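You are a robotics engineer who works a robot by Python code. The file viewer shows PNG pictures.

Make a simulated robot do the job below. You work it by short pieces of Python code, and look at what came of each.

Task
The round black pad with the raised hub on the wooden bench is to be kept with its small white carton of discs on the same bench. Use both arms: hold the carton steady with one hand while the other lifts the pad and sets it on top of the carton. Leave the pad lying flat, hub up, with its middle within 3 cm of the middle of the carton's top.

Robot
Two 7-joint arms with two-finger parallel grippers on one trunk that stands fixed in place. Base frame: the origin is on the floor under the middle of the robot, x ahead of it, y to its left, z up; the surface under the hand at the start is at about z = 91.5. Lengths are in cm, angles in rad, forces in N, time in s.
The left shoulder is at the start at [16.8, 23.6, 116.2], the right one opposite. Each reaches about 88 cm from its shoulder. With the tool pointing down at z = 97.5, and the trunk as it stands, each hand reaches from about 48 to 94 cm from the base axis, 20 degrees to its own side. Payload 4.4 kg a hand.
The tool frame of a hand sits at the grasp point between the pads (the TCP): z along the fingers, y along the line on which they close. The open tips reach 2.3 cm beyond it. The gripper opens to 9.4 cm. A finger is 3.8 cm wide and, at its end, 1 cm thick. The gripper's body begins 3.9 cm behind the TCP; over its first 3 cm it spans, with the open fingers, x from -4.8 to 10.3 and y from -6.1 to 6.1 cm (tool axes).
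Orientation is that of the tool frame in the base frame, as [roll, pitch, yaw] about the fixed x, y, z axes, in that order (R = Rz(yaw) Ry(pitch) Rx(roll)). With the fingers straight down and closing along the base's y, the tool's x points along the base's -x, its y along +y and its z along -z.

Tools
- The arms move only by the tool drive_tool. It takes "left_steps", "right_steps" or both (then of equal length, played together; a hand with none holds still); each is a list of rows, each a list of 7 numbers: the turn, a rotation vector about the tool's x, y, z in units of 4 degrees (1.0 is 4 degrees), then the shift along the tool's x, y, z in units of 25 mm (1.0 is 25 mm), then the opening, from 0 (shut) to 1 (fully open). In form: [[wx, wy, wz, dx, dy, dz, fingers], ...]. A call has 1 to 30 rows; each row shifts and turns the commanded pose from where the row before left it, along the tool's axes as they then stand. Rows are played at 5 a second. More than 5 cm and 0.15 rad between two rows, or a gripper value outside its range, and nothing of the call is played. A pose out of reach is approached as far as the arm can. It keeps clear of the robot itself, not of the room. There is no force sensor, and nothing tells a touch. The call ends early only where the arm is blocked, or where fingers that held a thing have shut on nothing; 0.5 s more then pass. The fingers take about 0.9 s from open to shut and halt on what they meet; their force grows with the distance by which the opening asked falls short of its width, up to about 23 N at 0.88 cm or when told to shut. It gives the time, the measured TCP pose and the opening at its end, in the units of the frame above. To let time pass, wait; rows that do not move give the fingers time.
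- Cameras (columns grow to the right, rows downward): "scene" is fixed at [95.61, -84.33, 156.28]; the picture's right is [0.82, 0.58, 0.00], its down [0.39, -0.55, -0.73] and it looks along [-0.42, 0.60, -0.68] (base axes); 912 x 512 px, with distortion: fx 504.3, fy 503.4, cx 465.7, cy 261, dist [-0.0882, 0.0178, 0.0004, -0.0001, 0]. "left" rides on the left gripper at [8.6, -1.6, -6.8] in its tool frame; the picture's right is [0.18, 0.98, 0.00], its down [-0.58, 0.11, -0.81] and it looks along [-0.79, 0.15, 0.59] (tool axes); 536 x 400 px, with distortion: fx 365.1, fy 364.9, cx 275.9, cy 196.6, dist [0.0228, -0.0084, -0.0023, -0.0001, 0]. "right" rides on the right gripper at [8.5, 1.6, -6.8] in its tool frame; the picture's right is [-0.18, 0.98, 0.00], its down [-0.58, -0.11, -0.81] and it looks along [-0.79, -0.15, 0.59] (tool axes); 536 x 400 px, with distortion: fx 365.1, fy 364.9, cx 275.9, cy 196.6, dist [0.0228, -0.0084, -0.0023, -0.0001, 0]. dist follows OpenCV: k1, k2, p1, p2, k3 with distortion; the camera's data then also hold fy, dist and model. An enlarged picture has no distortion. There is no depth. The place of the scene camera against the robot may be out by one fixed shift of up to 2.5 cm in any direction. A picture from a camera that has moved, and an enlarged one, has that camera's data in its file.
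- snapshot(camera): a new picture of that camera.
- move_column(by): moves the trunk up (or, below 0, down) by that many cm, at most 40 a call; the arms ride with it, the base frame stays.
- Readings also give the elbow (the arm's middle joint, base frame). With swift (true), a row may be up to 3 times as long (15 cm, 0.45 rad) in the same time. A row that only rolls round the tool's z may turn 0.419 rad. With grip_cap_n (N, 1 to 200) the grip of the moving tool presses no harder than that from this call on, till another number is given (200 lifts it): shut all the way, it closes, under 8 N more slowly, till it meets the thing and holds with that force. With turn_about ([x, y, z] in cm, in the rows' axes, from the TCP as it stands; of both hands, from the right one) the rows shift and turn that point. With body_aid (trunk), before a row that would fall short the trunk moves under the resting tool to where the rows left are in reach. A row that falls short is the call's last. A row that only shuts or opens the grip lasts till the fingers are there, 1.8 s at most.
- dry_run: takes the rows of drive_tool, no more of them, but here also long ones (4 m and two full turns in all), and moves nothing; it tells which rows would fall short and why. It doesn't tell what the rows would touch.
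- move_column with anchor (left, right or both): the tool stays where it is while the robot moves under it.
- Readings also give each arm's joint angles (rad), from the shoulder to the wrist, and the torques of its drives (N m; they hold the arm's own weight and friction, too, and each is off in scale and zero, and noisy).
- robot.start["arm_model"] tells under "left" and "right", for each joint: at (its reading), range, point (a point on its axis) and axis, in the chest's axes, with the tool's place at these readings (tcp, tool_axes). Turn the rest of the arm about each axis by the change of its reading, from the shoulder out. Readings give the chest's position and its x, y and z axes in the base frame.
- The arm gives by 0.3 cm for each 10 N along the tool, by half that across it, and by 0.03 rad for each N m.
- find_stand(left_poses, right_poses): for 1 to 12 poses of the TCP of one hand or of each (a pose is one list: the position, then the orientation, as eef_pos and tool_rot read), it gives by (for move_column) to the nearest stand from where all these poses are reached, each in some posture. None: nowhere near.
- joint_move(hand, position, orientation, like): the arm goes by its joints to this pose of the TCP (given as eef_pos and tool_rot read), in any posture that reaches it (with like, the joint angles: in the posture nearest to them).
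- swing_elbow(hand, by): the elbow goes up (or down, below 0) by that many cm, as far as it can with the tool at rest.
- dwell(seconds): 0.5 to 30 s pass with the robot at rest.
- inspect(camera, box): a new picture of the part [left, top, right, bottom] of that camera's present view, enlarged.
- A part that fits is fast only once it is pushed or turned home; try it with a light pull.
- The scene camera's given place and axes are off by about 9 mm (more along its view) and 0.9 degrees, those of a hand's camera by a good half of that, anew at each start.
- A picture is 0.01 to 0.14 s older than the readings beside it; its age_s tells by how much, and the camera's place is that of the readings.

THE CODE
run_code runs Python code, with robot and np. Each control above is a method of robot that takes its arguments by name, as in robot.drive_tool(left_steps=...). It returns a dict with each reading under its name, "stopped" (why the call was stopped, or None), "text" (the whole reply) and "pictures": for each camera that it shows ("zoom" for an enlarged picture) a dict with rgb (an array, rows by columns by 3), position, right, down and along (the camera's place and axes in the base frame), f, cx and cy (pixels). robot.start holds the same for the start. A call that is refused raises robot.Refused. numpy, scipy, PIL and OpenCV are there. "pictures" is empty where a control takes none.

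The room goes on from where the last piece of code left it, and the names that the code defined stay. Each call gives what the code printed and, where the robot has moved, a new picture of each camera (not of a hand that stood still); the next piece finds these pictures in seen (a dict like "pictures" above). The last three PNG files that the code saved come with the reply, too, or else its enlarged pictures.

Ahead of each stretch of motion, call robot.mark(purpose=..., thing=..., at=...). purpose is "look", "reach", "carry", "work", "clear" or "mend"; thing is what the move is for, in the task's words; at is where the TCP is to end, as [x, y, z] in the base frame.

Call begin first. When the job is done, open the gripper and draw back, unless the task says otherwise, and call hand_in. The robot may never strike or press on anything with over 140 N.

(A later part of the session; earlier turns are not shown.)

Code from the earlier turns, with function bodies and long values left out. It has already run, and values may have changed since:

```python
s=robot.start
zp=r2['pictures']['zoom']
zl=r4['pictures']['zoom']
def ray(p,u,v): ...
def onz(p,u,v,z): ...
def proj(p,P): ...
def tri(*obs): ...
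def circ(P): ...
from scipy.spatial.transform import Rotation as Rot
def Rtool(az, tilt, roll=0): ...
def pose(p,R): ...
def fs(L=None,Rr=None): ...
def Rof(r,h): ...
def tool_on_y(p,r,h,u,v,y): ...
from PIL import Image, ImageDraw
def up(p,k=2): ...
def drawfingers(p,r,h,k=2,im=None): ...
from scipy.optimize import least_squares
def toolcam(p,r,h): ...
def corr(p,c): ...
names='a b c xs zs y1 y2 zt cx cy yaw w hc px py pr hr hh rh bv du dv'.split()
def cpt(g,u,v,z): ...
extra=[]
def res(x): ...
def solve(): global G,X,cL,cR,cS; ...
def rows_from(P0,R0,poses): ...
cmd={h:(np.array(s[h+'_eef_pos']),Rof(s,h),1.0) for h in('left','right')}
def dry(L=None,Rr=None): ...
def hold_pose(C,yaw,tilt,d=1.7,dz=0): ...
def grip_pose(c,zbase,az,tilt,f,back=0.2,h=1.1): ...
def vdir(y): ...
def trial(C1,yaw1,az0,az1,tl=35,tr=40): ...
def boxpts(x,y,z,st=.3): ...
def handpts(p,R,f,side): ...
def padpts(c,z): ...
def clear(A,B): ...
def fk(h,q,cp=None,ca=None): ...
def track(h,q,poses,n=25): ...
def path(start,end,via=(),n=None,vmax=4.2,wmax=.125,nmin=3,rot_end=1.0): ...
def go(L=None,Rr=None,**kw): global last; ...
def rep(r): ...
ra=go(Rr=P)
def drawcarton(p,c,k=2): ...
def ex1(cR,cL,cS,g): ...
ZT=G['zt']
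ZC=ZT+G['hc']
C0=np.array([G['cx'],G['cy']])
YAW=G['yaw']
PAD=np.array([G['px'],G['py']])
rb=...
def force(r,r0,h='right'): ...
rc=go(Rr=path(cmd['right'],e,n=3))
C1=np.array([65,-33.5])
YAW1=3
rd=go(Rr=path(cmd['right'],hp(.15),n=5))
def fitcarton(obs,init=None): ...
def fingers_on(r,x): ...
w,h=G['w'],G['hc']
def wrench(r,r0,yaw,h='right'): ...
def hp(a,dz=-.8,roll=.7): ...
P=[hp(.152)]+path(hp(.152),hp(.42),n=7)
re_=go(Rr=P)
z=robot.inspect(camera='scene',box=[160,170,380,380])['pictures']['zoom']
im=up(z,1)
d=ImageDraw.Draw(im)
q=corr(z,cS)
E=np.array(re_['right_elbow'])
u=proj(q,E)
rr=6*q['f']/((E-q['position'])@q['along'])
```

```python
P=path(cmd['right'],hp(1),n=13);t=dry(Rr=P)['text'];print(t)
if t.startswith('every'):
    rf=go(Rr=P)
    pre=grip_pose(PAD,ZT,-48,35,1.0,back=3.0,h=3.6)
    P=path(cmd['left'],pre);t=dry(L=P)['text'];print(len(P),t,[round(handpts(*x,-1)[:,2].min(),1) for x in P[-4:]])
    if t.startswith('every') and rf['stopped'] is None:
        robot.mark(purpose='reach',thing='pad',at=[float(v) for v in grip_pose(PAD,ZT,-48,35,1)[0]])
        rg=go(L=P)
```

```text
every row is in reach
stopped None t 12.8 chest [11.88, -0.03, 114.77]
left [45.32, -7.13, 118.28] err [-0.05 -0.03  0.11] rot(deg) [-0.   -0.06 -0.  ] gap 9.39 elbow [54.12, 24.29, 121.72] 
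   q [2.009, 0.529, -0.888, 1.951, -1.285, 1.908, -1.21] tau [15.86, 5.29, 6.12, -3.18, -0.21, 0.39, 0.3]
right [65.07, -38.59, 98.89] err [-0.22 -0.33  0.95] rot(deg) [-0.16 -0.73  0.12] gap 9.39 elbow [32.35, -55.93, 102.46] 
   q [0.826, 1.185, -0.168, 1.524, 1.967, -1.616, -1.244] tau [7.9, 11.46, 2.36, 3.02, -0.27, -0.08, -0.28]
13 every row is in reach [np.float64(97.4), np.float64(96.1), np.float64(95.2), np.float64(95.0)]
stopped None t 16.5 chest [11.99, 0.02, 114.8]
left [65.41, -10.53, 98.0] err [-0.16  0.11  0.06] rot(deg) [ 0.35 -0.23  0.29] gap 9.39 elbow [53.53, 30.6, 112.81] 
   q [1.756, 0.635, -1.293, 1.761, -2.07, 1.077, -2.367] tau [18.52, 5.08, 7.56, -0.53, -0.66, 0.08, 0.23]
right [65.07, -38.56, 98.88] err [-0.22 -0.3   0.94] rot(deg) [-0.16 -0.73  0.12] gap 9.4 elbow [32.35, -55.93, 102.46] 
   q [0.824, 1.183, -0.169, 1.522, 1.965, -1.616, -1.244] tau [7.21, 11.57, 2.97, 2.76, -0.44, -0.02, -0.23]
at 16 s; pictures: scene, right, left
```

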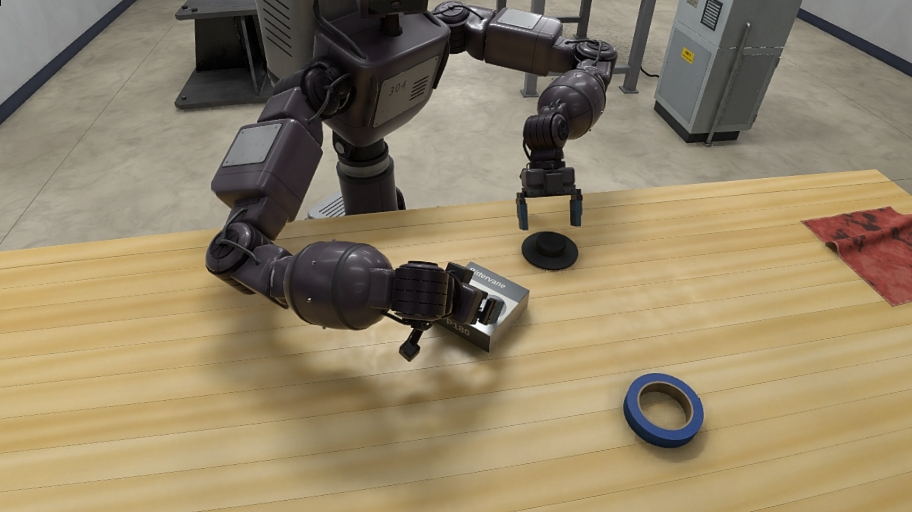

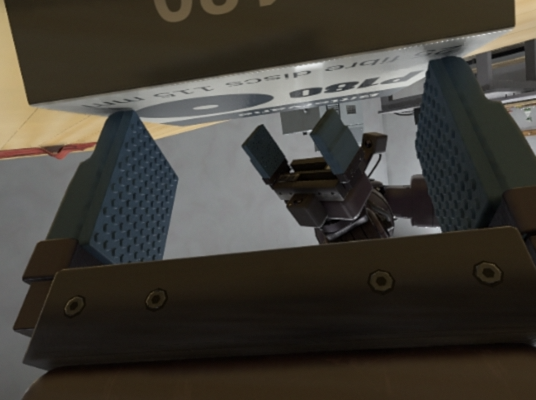

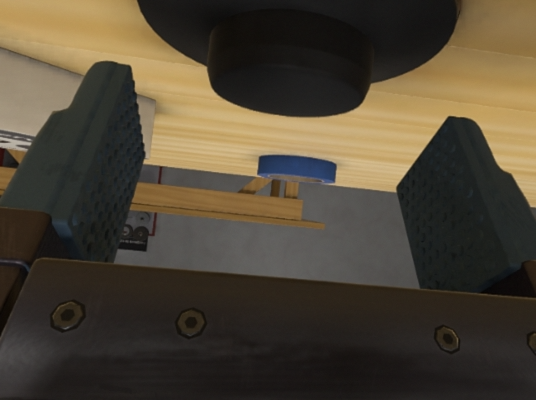

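```python
def drawpad(p,c,cen,z0,k=2):
    im=up(p,k);d=ImageDraw.Draw(im);q=corr(p,c);t=np.linspace(0,2*np.pi,90)
    for r_,h,col in((5.72,0,(255,0,0)),(5.68,.45,(255,128,0)),(3.05,.95,(0,255,0)),(3.05,2.1,(0,255,255)),(2.85,2.7,(255,0,255))):
        for a in t:
            u=(proj(q,[cen[0]+r_*np.cos(a),cen[1]+r_*np.sin(a),z0+h])+.5)*k
            if abs(u).max()<4000:d.ellipse([*(u-1),*(u+1)],fill=col)
    return im
zg=robot.inspect(camera='left',box=[130,0,470,200])['pictures']['zoom']
drawpad(zg,cL,PAD,ZT).save('a.png')
x,f=fitcarton([(seen['right'],cR,P,uv) for P,uv in zip([(w,-w,h),(-w,-w,h),(G['du'],G['dv'],h)],[(29,103),(515,25),(202.5,106.5)])],[*C1,0]);print(x,f,fingers_on(rg,x));XC=x
```

```text
[ 65.42 -34.32  -0.    -0.07] [-0.7 -1.2 -0.1 -0.3  1.3  2.3 -1.7] [array([ 4.33, -3.71,  0.21]), array([-5.05, -4.22,  0.2 ])]
at 16 s; pictures: a.png
```

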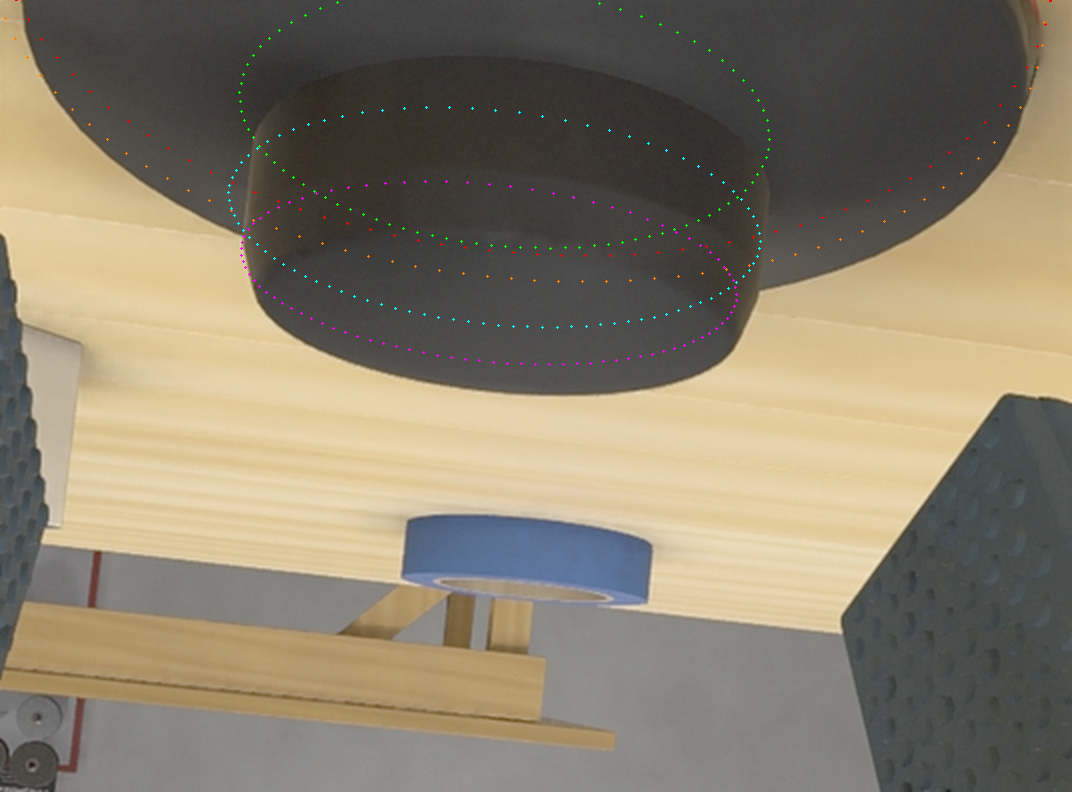

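```python
names+=['hb','rb'];x0=np.r_[X,1.0,3.05]
def ex2(cR,cL,cS,g):
    e=[];q=corr(zg,cL);c=np.array([g['px'],g['py']])
    for pts,z,r,sg in(([(268,108),(300,88),(350,68),(400,58),(465,55),(550,63),(630,85),(700,118),(750,160)],g['hb'],g['rb'],.05),
        ([(262,305),(320,348),(400,376),(480,390),(560,395),(650,386),(720,360)],g['hh'],g['rh']-.08,.08),
        ([(32,60),(70,122),(140,180),(230,232),(790,285),(900,246),(1000,168),(1030,90)],g['hr'],g['pr']-.05,.08)):
        for uv in pts:e.append((np.linalg.norm(onz(q,*(np.array(uv)/2-.5),g['zt']+z)[:2]-c)-r)/sg)
    for uv in((250,170),(769,200)):
        o,d=ray(q,*(np.array(uv)/2-.5));d=d[:2]/np.linalg.norm(d[:2]);v=c-o[:2];e.append((abs(d[0]*v[1]-d[1]*v[0])-g['rb'])/.02)
    q=corr(zl,cL)
    for uv in[(182,175),(210,160),(245,157),(290,166),(325,186),(348,210)]: e.append((np.linalg.norm(onz(q,*uv,g['zt']+g['hb'])[:2]-c)-g['rb'])/.06)
    q=corr(zp,cS)
    for uv in[(360,268),(410,301),(475,313),(530,302),(562,278)]: e.append((np.linalg.norm(onz(q,*uv,g['zt']+g['hb'])[:2]-c)-g['rb'])/.08)
    return e
extra.append(ex2);solve()
drawpad(zg,cL,[G['px'],G['py']],G['zt']).save('a.png')
```

```text
chi2 166.19445257427023 187 [-0.25  0.1  -0.58  0.02 -0.05  0.37] [-0.32 -0.17  0.46 -0.26 -0.66 -0.2 ] [ 0.74 -0.53 -1.35  0.29  0.58 -0.45]
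{'a': (1.84, 0.02), 'b': (2.19, 0.04), 'c': (-2.86, 0.05), 'xs': (2.56, 0.05), 'zs': (-4.73, 0.05), 'y1': (2.12, 0.02), 'y2': (3.85, 0.03), 'zt': (91.73, 0.05), 'cx': (67.86, 0.02), 'cy': (-60.72, 0.05), 'yaw': (-13.9, 0.14), 'w': (6.13, 0.01), 'hc': (4.19, 0.04), 'px': (67.73, 0.04), 'py': (-12.86, 0.04), 'pr': (5.66, 0.02), 'hr': (0.61, 0.04), 'hh': (2.86, 0.03), 'rh': (2.88, 0.02), 'bv': (2.49, 0.03), 'du': (2.74, 0.03), 'dv': (-1.0, 0.04), 'hb': (1.19, 0.04), 'rb': (3.06, 0.02)}
at 16 s; pictures: a.png
```

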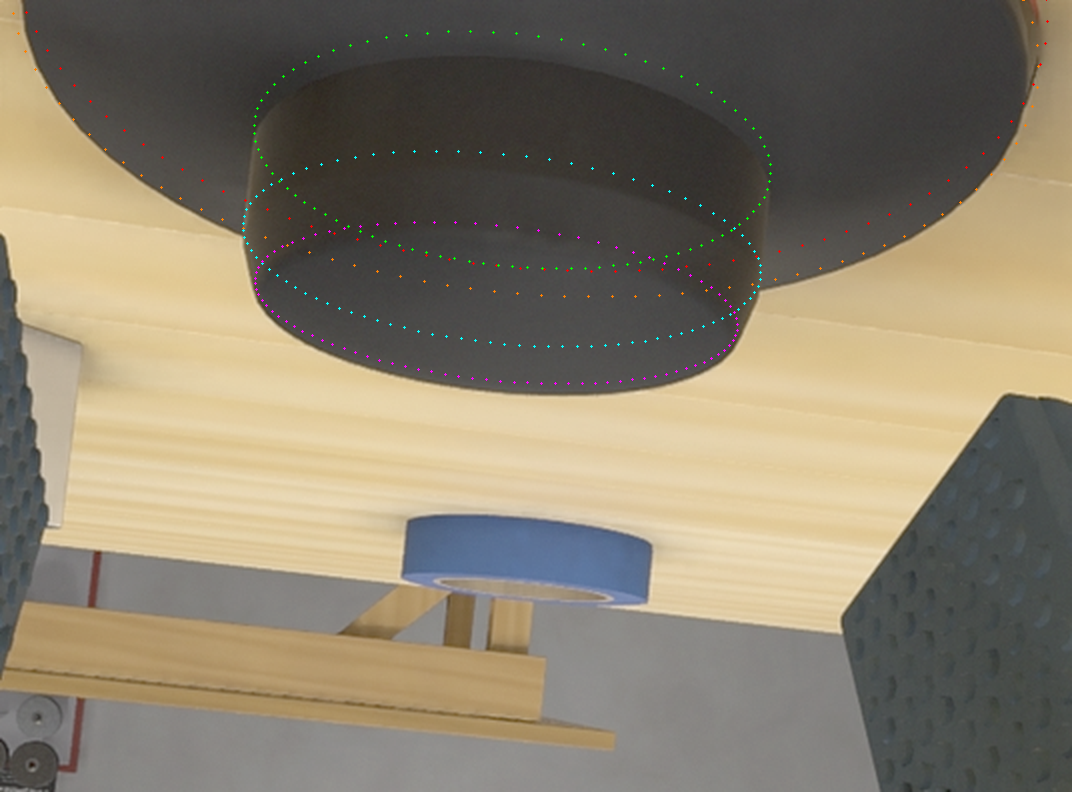

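```python
ZTL=G['zt'];ZC2=G['zt']+G['hc'];PAD=np.array([G['px'],G['py']]);w,h=G['w'],G['hc']
x,f=fitcarton([(seen['right'],cR,P,uv) for P,uv in zip([(w,-w,h),(-w,-w,h),(G['du'],G['dv'],h)],[(29,103),(515,25),(202.5,106.5)])],[*C1,0]);print(x,f);XC=x
H=handpts(np.array(rg['right_eef_pos']),Rof(rg,'right'),1,1)
for off in([-.4,.9],[-.55,1.2],[-.65,1.4],[-.7,1.7]):
    T=XC[:2]+off
    print(off,[(az,[clear(H,handpts(*grip_pose(T,ZC2,az,35,f,back=.15,h=1.47),-1)) for f in(.65,.76)]) for az in(-60,-66,-72)],'pad',[clear(H,padpts(T+vdir(3)*k,ZC2+k)) for k in(0,.5,1,2)])
gp=grip_pose(PAD,ZTL,-48,35,1.0,back=.15,h=1.47)
T=XC[:2]+[-.6,1.3]
for az in(-66,-72):print(dry(L=[gp,grip_pose(PAD,ZC2+3,-50,35,.55),grip_pose(T+vdir(3)*3,ZC2+2,az,35,.55,back=.15,h=1.47),grip_pose(T,ZC2,az,35,.55,back=.15,h=1.47)])['text'])
eL=np.array([-.14,.1,.04])
e=(gp[0]-eL,gp[1],.9)
rh=go(L=path(cmd['left'],e,n=5))
```

```text
[ 65.45 -34.38  -0.33  -0.13] [-1.3 -1.   0.2 -0.2  1.2  1.9 -1.9]
[-0.4, 0.9] [(-60, [1.31, 0.81]), (-66, [1.07, 0.81]), (-72, [0.81, 0.76])] pad [0.35, 0.35, 0.36, 0.34]
[-0.55, 1.2] [(-60, [1.34, 0.82]), (-66, [1.31, 0.79]), (-72, [1.04, 0.72])] pad [0.61, 0.6, 0.61, 0.65]
[-0.65, 1.4] [(-60, [1.35, 0.83]), (-66, [1.3, 0.79]), (-72, [1.19, 0.67])] pad [0.78, 0.77, 0.77, 0.84]
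[-0.7, 1.7] [(-60, [1.45, 0.94]), (-66, [1.38, 0.86]), (-72, [1.24, 0.72])] pad [0.96, 0.96, 0.95, 1.07]
every row is in reach
left hand would fall short: row 4 (row 4: joint 7 at its end (1 is at the shoulder); short by 1.1 cm and 0.0 rad; another posture of the arm reaches the last pose; with body_aid the robot looks for a place from which the rows are in reach)
stopped None t 17.9 chest [11.99, 0.02, 114.8]
left [68.07, -12.87, 96.11] err [0.15 0.15 0.04] rot(deg) [0.1  0.13 0.05] gap 8.54 elbow [53.65, 27.64, 111.58] 
   q [1.751, 0.555, -1.307, 1.614, -2.061, 1.028, -2.431] tau [18.48, 5.24, 7.35, 0.22, -0.76, 0.03, 0.28]
right [65.06, -38.55, 98.88] err [-0.23 -0.29  0.94] rot(deg) [-0.16 -0.73  0.12] gap 9.4 elbow [32.35, -55.93, 102.46] 
   q [0.824, 1.183, -0.169, 1.522, 1.967, -1.616, -1.244] tau [7.9, 11.75, 2.89, 2.41, -0.41, 0.03, -0.25]
at 18 s; pictures: scene, left
```

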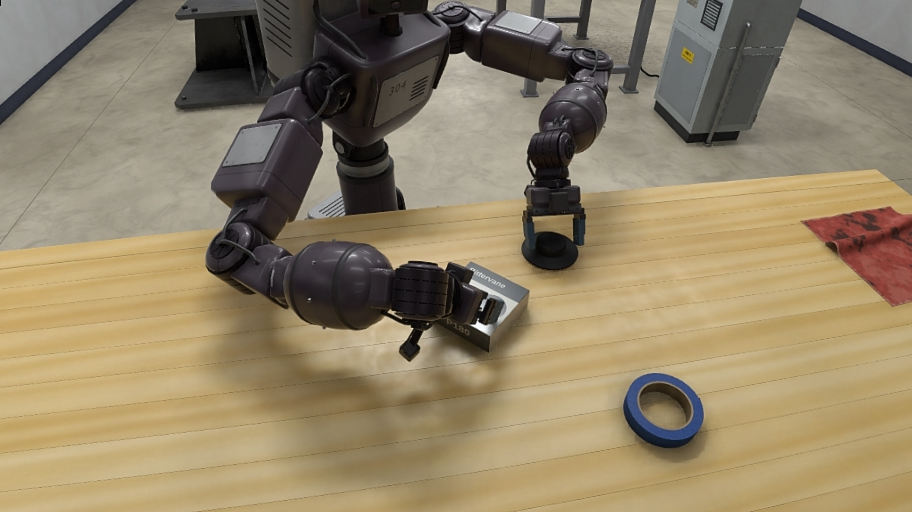

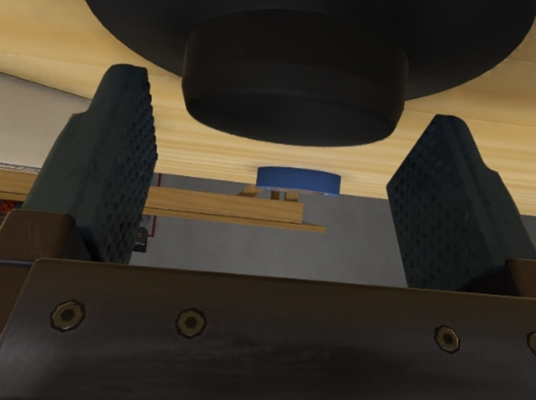

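```python
zh=robot.inspect(camera='left',box=[100,0,480,220])['pictures']['zoom']
im=drawpad(zh,cL,PAD,ZTL+.2);d=ImageDraw.Draw(im);q=corr(zh,cL);R=Rof(rh,'left');t=np.array(rh['left_eef_pos'])
for y in(-4.27,-3.06,3.06,4.27):
    k=t+R@np.array([1.85,y,2.25]);u=(proj(q,k)+.5)*2;d.ellipse([*(u-4),*(u+4)],outline=(255,255,0));print(k)
im.save('a.png')
z=robot.inspect(camera='scene',box=[505,200,595,280])['pictures']['zoom'];up(z,1).save('b.png')
```

```text
[ 64.74 -15.56  93.21]
[ 65.64 -14.75  93.21]
[ 70.19 -10.65  93.2 ]
[71.08 -9.84 93.2 ]
at 18 s; pictures: a.png, b.png
```

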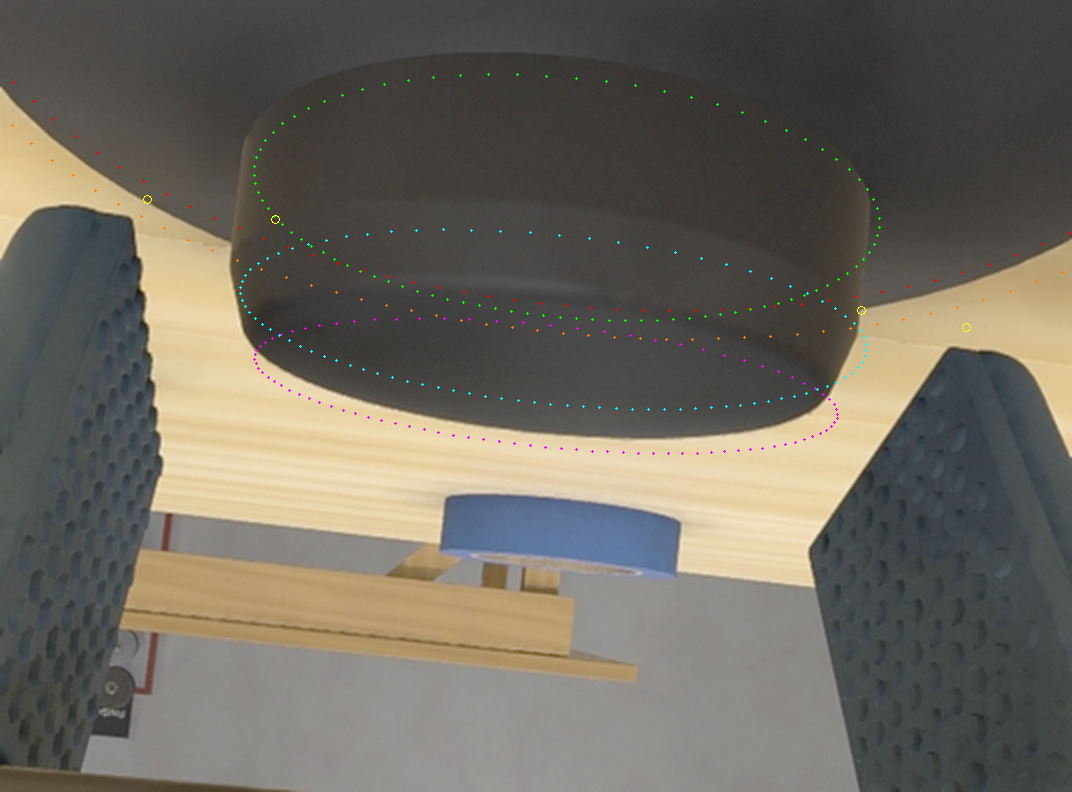

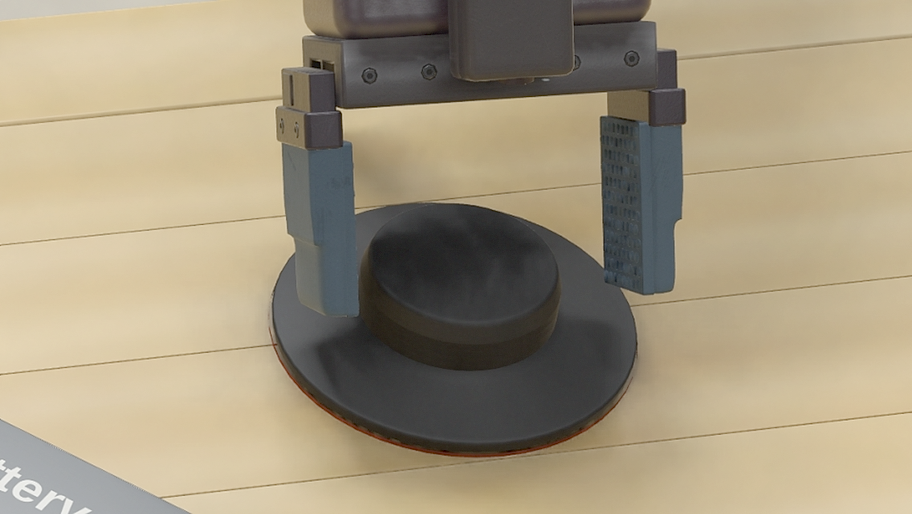

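```python
def fithub(p,base,top,sil,init):
    q=corr(p,cL)
    def f(x):
        e=[];t=np.linspace(0,2*np.pi,720)
        for pts,z,r in((base,x[2],G['rb']),(top,x[3],G['rh']-.08)):
            U=np.array([proj(q,[x[0]+r*np.cos(a),x[1]+r*np.sin(a),z]) for a in t])
            for uv in pts:
                uv=np.array(uv)/2-.5;i=np.argmin(np.linalg.norm(U[:-1]-uv,axis=1));d=U[i+1]-U[i];v=uv-U[i];e.append((d[0]*v[1]-d[1]*v[0])/np.linalg.norm(d))
        for uv in sil:
            o,d=ray(q,*(np.array(uv)/2-.5));d=d[:2]/np.linalg.norm(d[:2]);v=x[:2]-o[:2];e.append((abs(d[0]*v[1]-d[1]*v[0])-G['rb'])/.02)
        return e
    o=least_squares(f,init);return o.x,np.round(o.fun,1)
x,f=fithub(zh,[(262,112),(300,86),(350,67),(420,54),(490,52),(580,58),(680,80),(780,121),(845,166)],[(262,355),(340,388),(440,416),(540,431),(640,437),(740,430),(810,409)],[(236,200),(868,250)],[*PAD,92.8,94.4])
print(x,f)
q=corr(zh,cL)
for uv,y in(((132,217),-4.27),((950,347),4.27)): print(t+R@tool_on_y(q,rh,'left',*(np.array(uv)/2-.5),y))
```

```text
[ 67.63 -12.95  92.76  94.43] [-0.4  0.2  1.1  1.6  1.   0.8 -0.8 -2.7 -1.7 -0.6 -2.  -0.   0.7  1.1
  0.4  0.6 -0.6  2. ]
[ 64.38 -15.16  93.57]
[ 71.28 -10.05  93.35]
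at 18 s; pictures: none, as the robot has not moved
```

```python
p,R,_=cmd['left'];p2=p+np.array([-.35*.743,-.35*.669,-.33])
ri=go(L=[((p+p2)/2,R,.85),(p2,R,.78),(p2,R,.5)])
zi=robot.inspect(camera='left',box=[100,0,480,220])['pictures']['zoom'];up(zi).save('a.png')
```

```text
stopped None t 19.1 chest [11.99, 0.02, 114.8]
left [67.71, -13.18, 95.79] err [0.05 0.07 0.05] rot(deg) [ 0.18 -0.13  0.16] gap 6.08 elbow [54.12, 27.79, 111.22] 
   q [1.749, 0.548, -1.312, 1.618, -2.075, 1.028, -2.419] tau [18.41, 5.3, 6.93, 0.38, -0.38, 0.21, 0.32]
right [65.06, -38.54, 98.88] err [-0.23 -0.28  0.94] rot(deg) [-0.16 -0.73  0.12] gap 9.4 elbow [32.35, -55.93, 102.46] 
   q [0.824, 1.183, -0.169, 1.522, 1.967, -1.616, -1.244] tau [7.61, 12.2, 2.82, 2.67, -0.44, -0.05, -0.33]
at 19 s; pictures: scene, left, a.png
```

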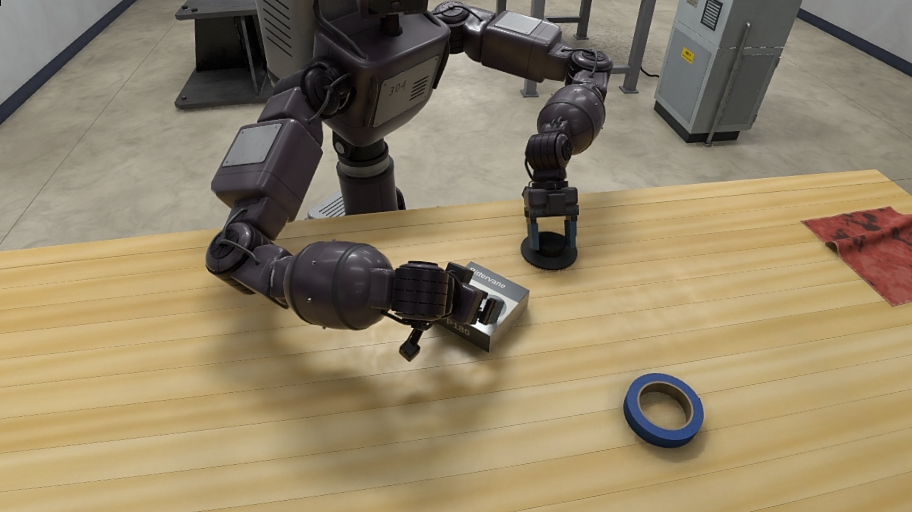

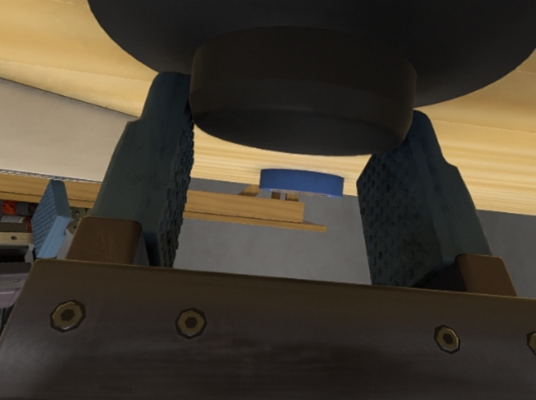

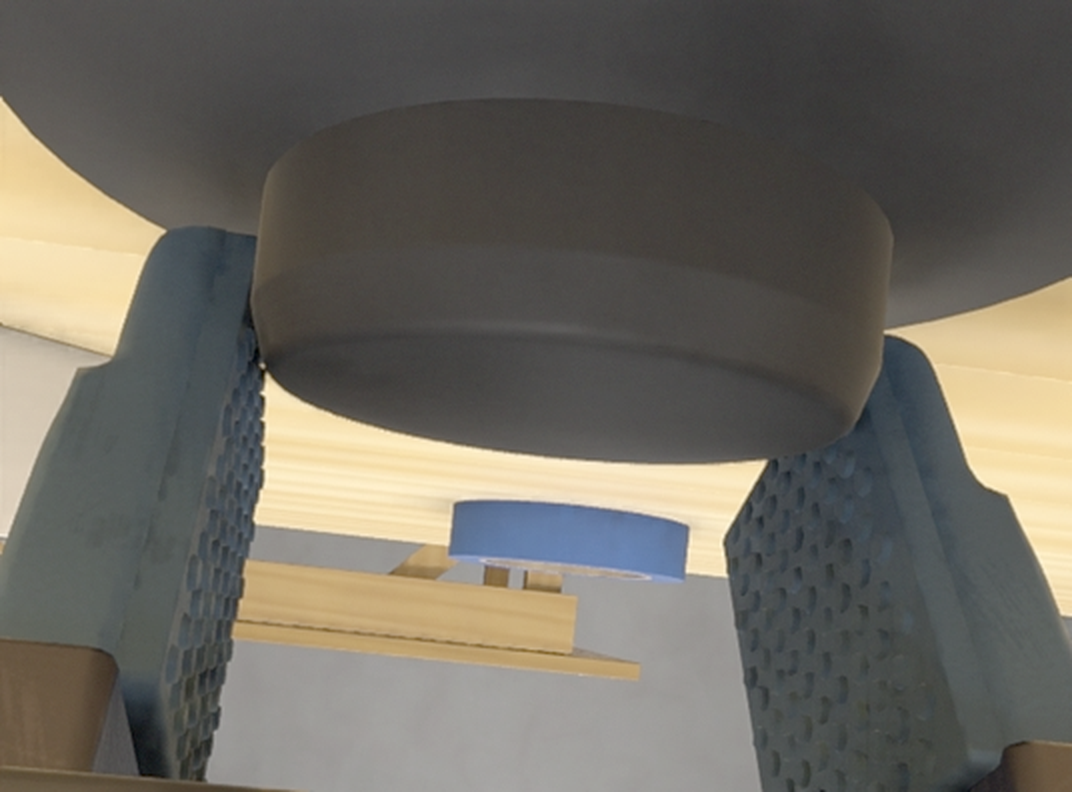

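```python
PG=np.array([67.63,-12.95,0]);pg=np.array(ri['left_eef_pos']);Rg=cmd['left'][1];HC=4.3
T=XC[:2]+[-.6,1.3]
def place(c,dz,f=.5,daz=-16):
    Z=Rot.from_euler('z',daz,degrees=True).as_matrix();return Z@(pg-PG)+[c[0],c[1],HC+dz],Z@Rg,f
pre=place(T+vdir(3)*1.8,1.8)
P=path(cmd['left'],pre,via=[cmd['left'][0]+[0,0,10],pre[0]+[0,7,4]],n=13)
t=dry(L=P+[place(T,0)])['text'];print(t);print(np.array([x[0]-pg for x in P]))
if t.startswith('every'):
    robot.mark(purpose='carry',thing='pad',at=[float(v) for v in place(T,0)[0]])
    rj=go(L=P)
    zj=robot.inspect(camera='right',box=[0,0,536,300])['pictures']['zoom'];up(zj).save('a.png')
```

```text
every row is in reach
[[ -0.05  -0.08   0.29]
 [ -0.07  -0.15   1.32]
 [ -0.15  -0.47   2.93]
 [ -0.36  -1.35   4.89]
 [ -0.75  -3.06   6.73]
 [ -1.28  -5.5    7.98]
 [ -1.82  -8.29   8.51]
 [ -2.28 -11.06   8.45]
 [ -2.62 -13.56   8.01]
 [ -2.82 -15.61   7.37]
 [ -2.92 -17.13   6.73]
 [ -2.94 -18.04   6.27]
 [ -2.94 -18.35   6.1 ]]
stopped None t 22.1 chest [12.0, 0.01, 114.79]
left [65.03, -31.35, 101.81] err [ 0.26  0.18 -0.08] rot(deg) [ 0.15 -0.06  0.11] gap 6.08 elbow [51.87, 10.31, 114.7] 
   q [1.946, 0.127, -1.253, 1.131, -1.822, 1.007, -2.8] tau [19.8, 7.3, 6.6, 0.19, -0.58, -0.11, 0.34]
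right [65.12, -38.6, 98.91] err [-0.17 -0.34  0.97] rot(deg) [-0.05 -0.64  0.26] gap 9.4 elbow [32.35, -55.93, 102.46] 
   q [0.824, 1.183, -0.168, 1.522, 1.967, -1.616, -1.244] tau [7.87, 11.81, 2.95, 2.26, -0.66, -0.05, -0.36]
at 22 s; pictures: scene, left, a.png
```

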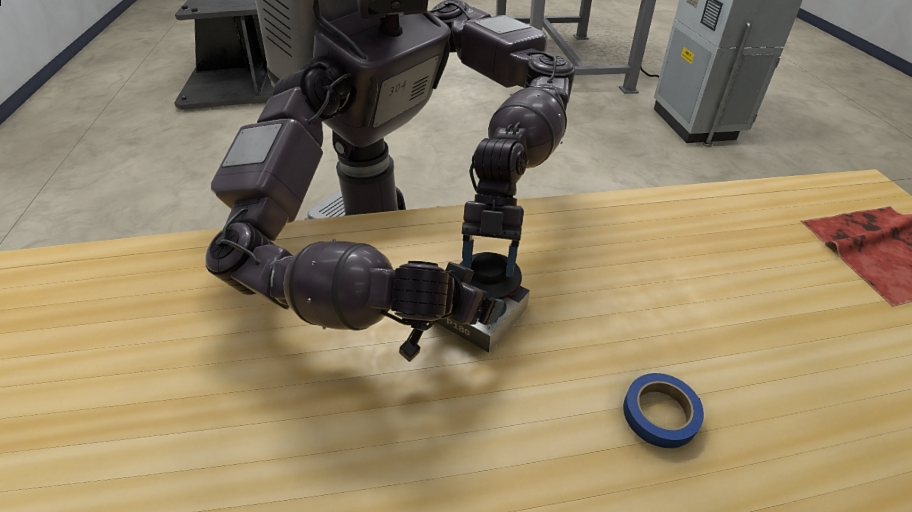

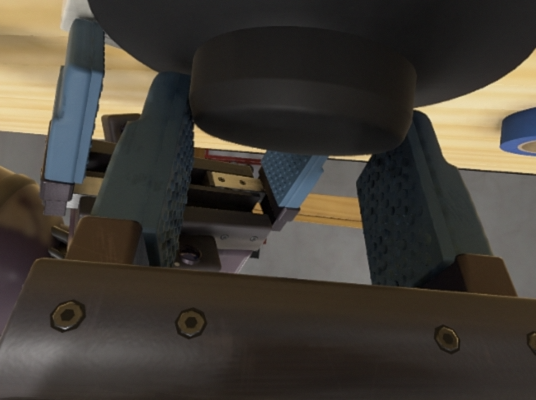

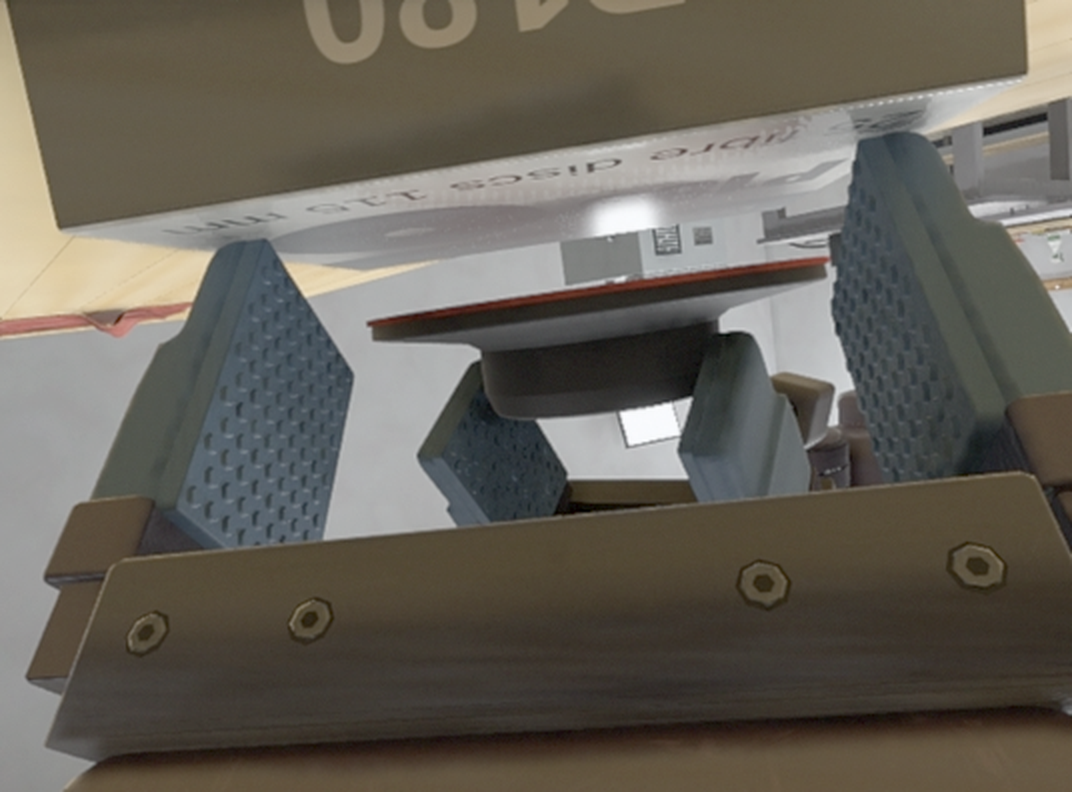

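```python
def padfrom(p,c,a,b,r=5.7):
    q=corr(p,c);o,d1=ray(q,*(np.array(a)/2-.5));_,d2=ray(q,*(np.array(b)/2-.5))
    h1=d1/np.linalg.norm(d1[:2]);h2=d2/np.linalg.norm(d2[:2]);ang=np.arccos(h1[:2]@h2[:2])/2;m=(h1+h2)[:2];m/=np.linalg.norm(m)
    return o[:2]+m*r/np.sin(ang),o[2]+h1[2]*r/np.tan(ang),o[2]+h2[2]*r/np.tan(ang)
print(padfrom(zj,cR,(367,323),(829,258)),T+vdir(3)*1.8)
x,f=fitcarton([(zj,cR,P,np.array(uv)/2-.5) for P,uv in zip([(w,-w,h),(-w,-w,h),(w,w,h)],[(57,233),(1029,77),(362,269)])],[*C1,0]);print(x,f,ZC2+x[3])
```

```text
(array([ 64.85, -30.76]), np.float64(97.48444054306853), np.float64(97.46789003275727)) [ 64.75 -31.28]
[ 65.43 -34.37   0.04  -0.07] [-0.7 -0.2 -0.5  0.1  0.5  0.3  0.3] 95.85699064037294
at 22 s; pictures: none, as the robot has not moved
```

```python
p,R,f=cmd['left'];e=(p+[-.05,-2.15,-1.72],R,f)
P=path(cmd['left'],e,via=[p+[-.04,-1.7,-1.05]],n=6);t=dry(L=P)['text'];print(t)
if t.startswith('every'):
    rk=go(L=P);print(force(rk,rj,'left'))
    zk=robot.inspect(camera='right',box=[0,0,536,300])['pictures']['zoom'];up(zk).save('a.png')
```

```text
every row is in reach
stopped None t 23.5 chest [11.99, 0.03, 114.8]
left [64.88, -33.51, 100.21] err [0.16 0.17 0.04] rot(deg) [ 0.15 -0.06  0.11] gap 6.08 elbow [50.8, 8.15, 114.03] 
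   q [1.944, 0.056, -1.264, 1.033, -1.824, 0.981, -2.826] tau [19.2, 5.1, 6.16, 0.42, -0.15, 0.07, 0.29]
right [65.12, -38.59, 98.91] err [-0.17 -0.33  0.97] rot(deg) [-0.1  -0.73  0.12] gap 9.4 elbow [32.35, -55.93, 102.46] 
   q [0.824, 1.182, -0.168, 1.522, 1.967, -1.616, -1.244] tau [7.67, 11.61, 3.04, 3.0, -0.6, 0.07, -0.26]
dtau [-0.6  -2.2  -0.44  0.23  0.43  0.18 -0.05] Jz [ 0.54  0.15  0.37  0.03 -0.02 -0.09 -0.  ]
[2.21 0.12 1.65]
at 24 s; pictures: scene, left, a.png
```

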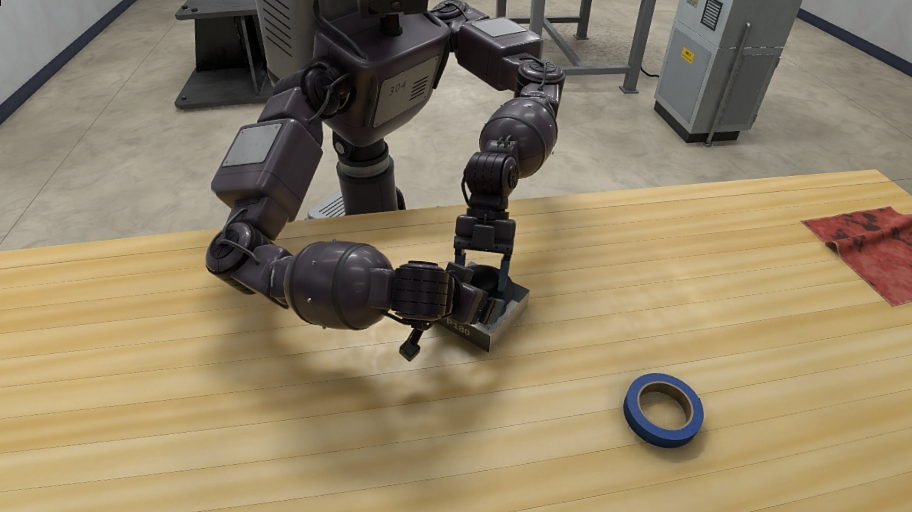

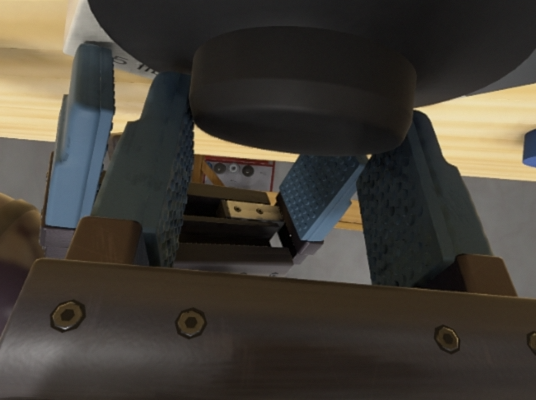

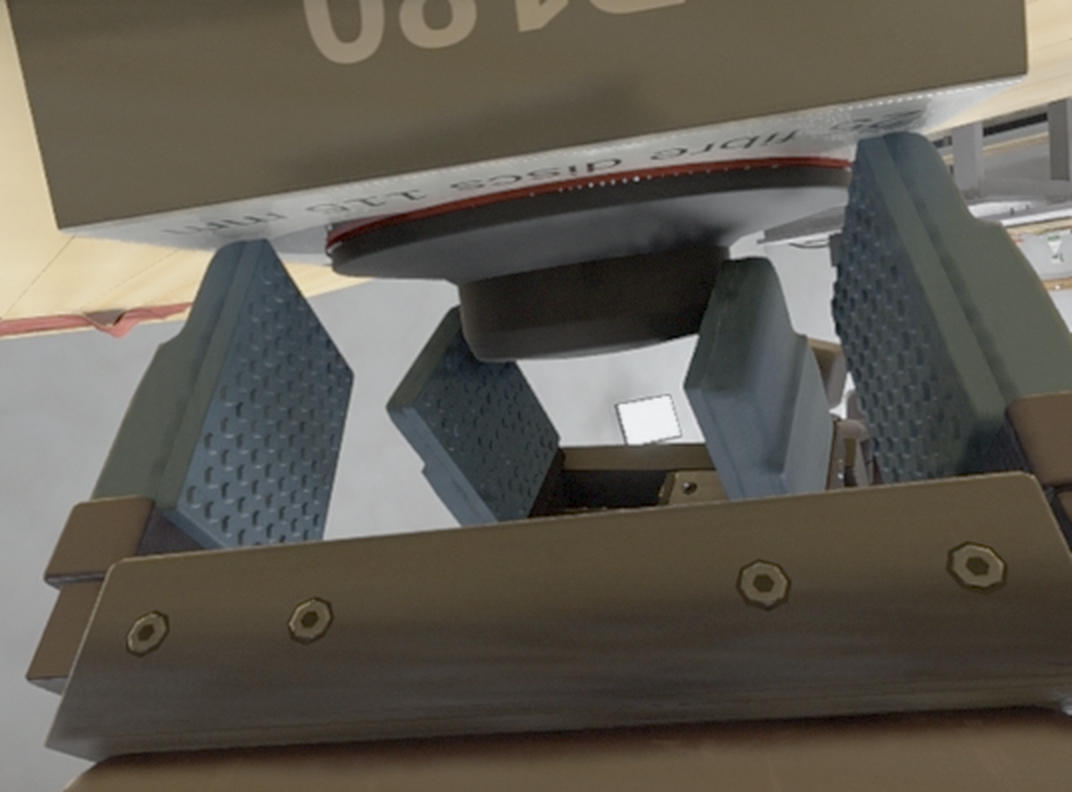

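```python
p,R,f=cmd['left'];e=(p+[-6,13,11],R,1.0)
P=[(p,R,.77)]+path((p,R,.77),e,via=[p+[-1.3,2.8,5]],n=8);t=dry(L=P)['text'];print(t)
if t.startswith('every'):
    robot.mark(purpose='clear',thing='pad',at=[float(v) for v in e[0]])
    rl=go(L=P)
    zl2=robot.inspect(camera='right',box=[0,0,536,300])['pictures']['zoom'];up(zl2).save('a.png')
```

```text
every row is in reach
stopped None t 26.1 chest [11.99, 0.02, 114.8]
left [58.83, -20.59, 111.27] err [0.11 0.09 0.1 ] rot(deg) [-0.19 -0.01 -0.09] gap 9.38 elbow [54.33, 22.44, 120.03] 
   q [1.99, 0.476, -1.176, 1.681, -1.78, 1.154, -2.567] tau [17.91, 6.0, 7.49, -1.96, -0.48, 0.11, 0.25]
right [65.12, -38.58, 98.91] err [-0.17 -0.32  0.97] rot(deg) [-0.04 -0.77  0.13] gap 9.4 elbow [32.41, -55.7, 102.61] 
   q [0.824, 1.182, -0.168, 1.522, 1.967, -1.616, -1.244] tau [7.9, 12.2, 2.97, 2.84, -0.64, 0.01, -0.22]
at 26 s; pictures: scene, left, a.png
```

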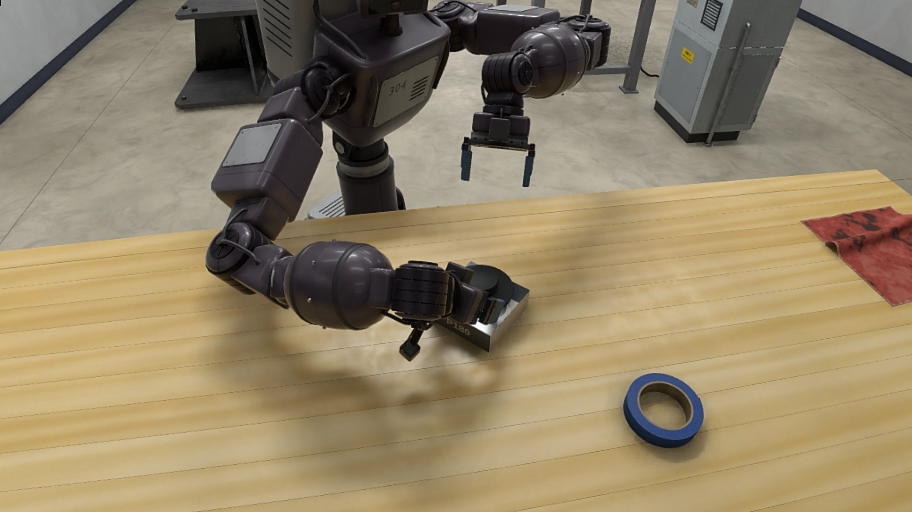

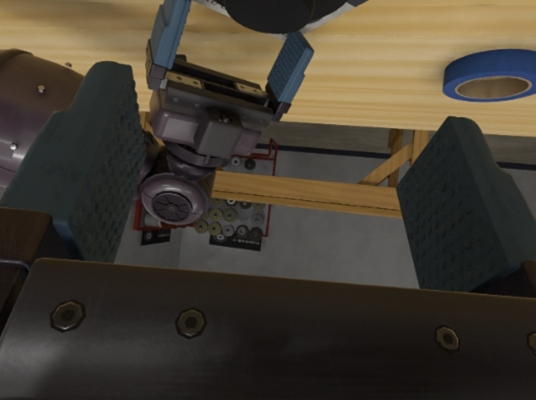

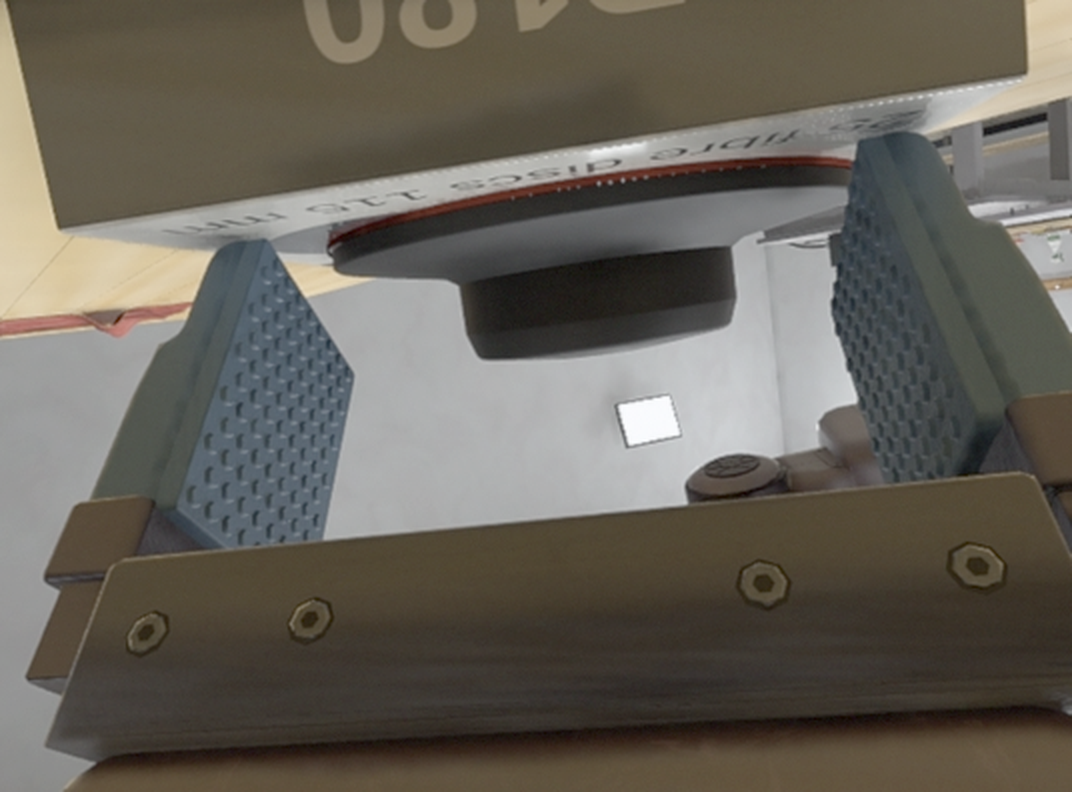

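```python
robot.mark(purpose='work',thing='carton',at=[float(v) for v in hp(0.02)[0]])
rm=go(Rr=path(cmd['right'],hp(.94,dz=-.72),n=4))
```

```text
stopped None t 27.3 chest [12.03, 0.05, 114.79]
left [58.76, -20.53, 111.29] err [0.04 0.15 0.12] rot(deg) [-0.24  0.07 -0.15] gap 9.38 elbow [54.28, 22.18, 120.03] 
   q [1.997, 0.476, -1.175, 1.681, -1.778, 1.159, -2.566] tau [18.41, 6.64, 7.25, -1.62, -0.57, 0.08, 0.32]
right [65.29, -39.71, 98.85] err [-0.09  0.17  0.83] rot(deg) [ 0.52 -0.7   0.3 ] gap 9.4 elbow [32.28, -56.12, 102.82] 
   q [0.82, 1.203, -0.168, 1.496, 1.993, -1.613, -1.267] tau [6.96, 17.44, 4.77, -0.45, -1.9, -0.36, -0.25]
at 27 s; pictures: scene, right
```

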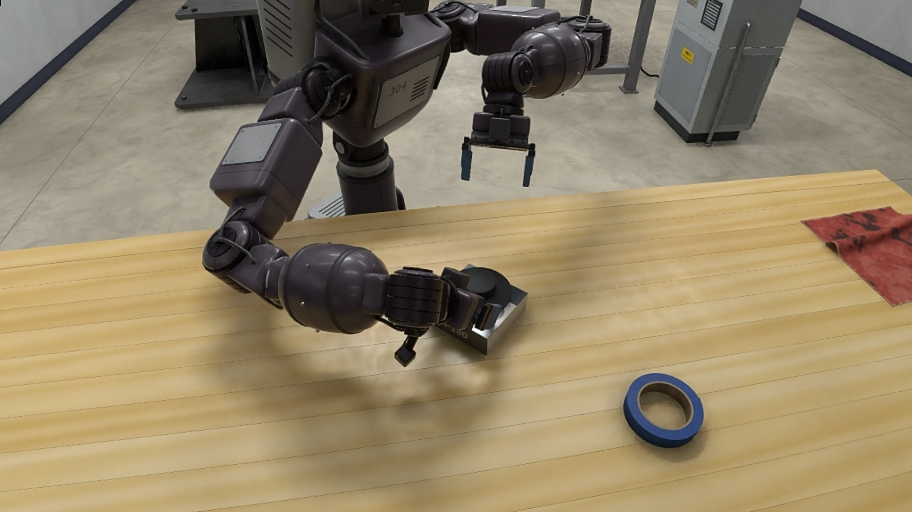

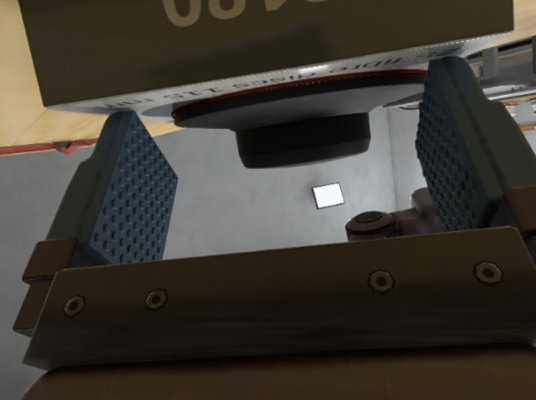

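```python
x,f=fitcarton([(seen['right'],cR,P,uv) for P,uv in zip([(w,-w,h),(-w,-w,h)],[(44,107),(513,29)])],[*C1,0]);ZC_old=ZC;print(x,f,fingers_on(rm,x))
def greg(r,h):
    p,R,pts,ax=fk(h,r[h+'_joint angles'],r['chest position'],r['chest axes'])
    sh,el,wr=pts[1],pts[3],pts[5]
    cols=[]
    for P,n in(((sh+el)/2,3),((el+wr)/2,4),(p-R[:,2]*7,7)):
        c=np.cross(ax,P-pts)[:,2]/100*9.81;c[n:]=0;cols.append(c)
    return np.array(cols).T
seq=[s,ra,rb,rc,rd,re_,rf,rg,rh,ri,rj,rk,rl,rm]
def sgn(i,h):
    q=np.array([r[h+'_joint angles'] for r in seq]);o=np.zeros(7)
    for k in range(1,i+1):
        d=q[k]-q[k-1];o=np.where(abs(d)>.006,np.sign(d),o)
    return o
sig=np.array([.4,.4,.25,.25,.09,.06,.05]);A=[];b=[]
for h_,ids in(('right',[0,1,2]),('left',[0,1,2,3,4,7,8,12,13])):
    for i in ids:
        O=np.zeros((7,14));O[:,(0 if h_=='right' else 7):][:,:7]=np.eye(7)
        A.append(np.c_[greg(seq[i],h_),O,np.diag(sgn(i,h_))]/sig[:,None]);b.append(np.array(seq[i][h_+'_joint torques'])/sig)
A.append(np.c_[np.zeros((21,3)),np.diag(1/np.r_[sig*4,sig*4,sig*1.5])]);b.append(np.zeros(21))
A=np.vstack(A);b=np.concatenate(b);th=np.linalg.lstsq(A,b,rcond=None)[0];print(th,np.std(A@th-b))
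for i in range(2,14):
    r=seq[i];dt=np.array(r['right_joint torques'])-greg(r,'right')@th[:3]-th[3:10]-th[17:]*sgn(i,'right')
    p,R,pts,ax=fk('right',r['right_joint angles'],r['chest position'],r['chest axes']);k=p+R@np.array([1.85,0,2.25]);u=-R[:,1];v=np.cross([0,0,1],u)
    Jf=np.cross(ax,k+5*u-pts)/100;Jn=np.cross(ax,k-5*u-pts)/100
    B=np.c_[(Jf+Jn)@u/2,Jf@v,Jn@v,Jf[:,2],Jn[:,2]]
    print(i,'Fu,Fvfar,Fvnear,Nfar,Nnear',-np.linalg.lstsq(B/sig[:,None],dt/sig,rcond=None)[0])
print(np.sqrt(np.diag(np.linalg.inv((B/sig[:,None]).T@(B/sig[:,None])))))
```

```text
[ 65.45 -35.17   1.34  -0.11] [-1.1 -0.   0.2  0.   0.1] [array([ 4.43, -4.15,  0.22]), array([-4.97, -4.31,  0.21])]
[ 2.69  3.15  0.87 -0.65  2.64  1.27 -0.53  0.05  0.13 -0.18 -3.21 -0.03
 -2.77 -0.91 -0.29  0.41  0.28  0.18  0.05  0.04 -0.06 -0.    0.05 -0.02] 0.9190862499250868
2 Fu,Fvfar,Fvnear,Nfar,Nnear [ 0.42 -0.07 -0.39 -1.41  1.47]
3 Fu,Fvfar,Fvnear,Nfar,Nnear [-1.61 -5.    6.5   6.47  2.78]
4 Fu,Fvfar,Fvnear,Nfar,Nnear [ 1.13 -2.02 -1.17  2.29  4.15]
5 Fu,Fvfar,Fvnear,Nfar,Nnear [ -4.02 -11.41   4.44  17.51  -0.04]
6 Fu,Fvfar,Fvnear,Nfar,Nnear [-3.38 -9.88  1.43 14.22  3.77]
7 Fu,Fvfar,Fvnear,Nfar,Nnear [-0.8  -5.26 -2.28 10.07  7.95]
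8 Fu,Fvfar,Fvnear,Nfar,Nnear [-4.29 -8.97  1.8  14.42  3.06]
9 Fu,Fvfar,Fvnear,Nfar,Nnear [-1.85 -7.12  0.1  10.96  6.75]
10 Fu,Fvfar,Fvnear,Nfar,Nnear [-4.88 -9.95  3.91 14.64  3.22]
11 Fu,Fvfar,Fvnear,Nfar,Nnear [-1.12 -5.06 -2.36  9.4   8.66]
12 Fu,Fvfar,Fvnear,Nfar,Nnear [-1.7  -5.46 -1.28 10.68  7.02]
13 Fu,Fvfar,Fvnear,Nfar,Nnear [-2.58 -1.02  5.71 10.38  5.24]
[1.88 2.27 2.39 2.68 2.82]
at 27 s; pictures: none, as the robot has not moved
```

```python
P=[hp(.94,-1.05,1.1)]+path(hp(.94,-1.05,1.1),hp(.82,-1.05,1.1),n=5)
rn=go(Rr=P)
```

```text
stopped None t 28.8 chest [12.02, 0.15, 114.65]
left [58.73, -20.51, 111.3] err [0.01 0.17 0.13] rot(deg) [-0.25 -0.04 -0.2 ] gap 9.38 elbow [54.46, 22.08, 120.01] 
   q [1.995, 0.476, -1.175, 1.681, -1.778, 1.157, -2.566] tau [18.09, 6.52, 7.28, -1.64, -0.6, 0.1, 0.31]
right [65.53, -42.74, 98.82] err [-0.05  0.4   1.13] rot(deg) [ 0.76 -2.36  1.18] gap 9.35 elbow [31.77, -56.5, 103.35] 
   q [0.801, 1.215, -0.14, 1.433, 1.995, -1.625, -1.333] tau [4.65, 18.41, 3.31, -2.07, -2.7, -0.46, 0.63]
at 29 s; pictures: scene, right
```

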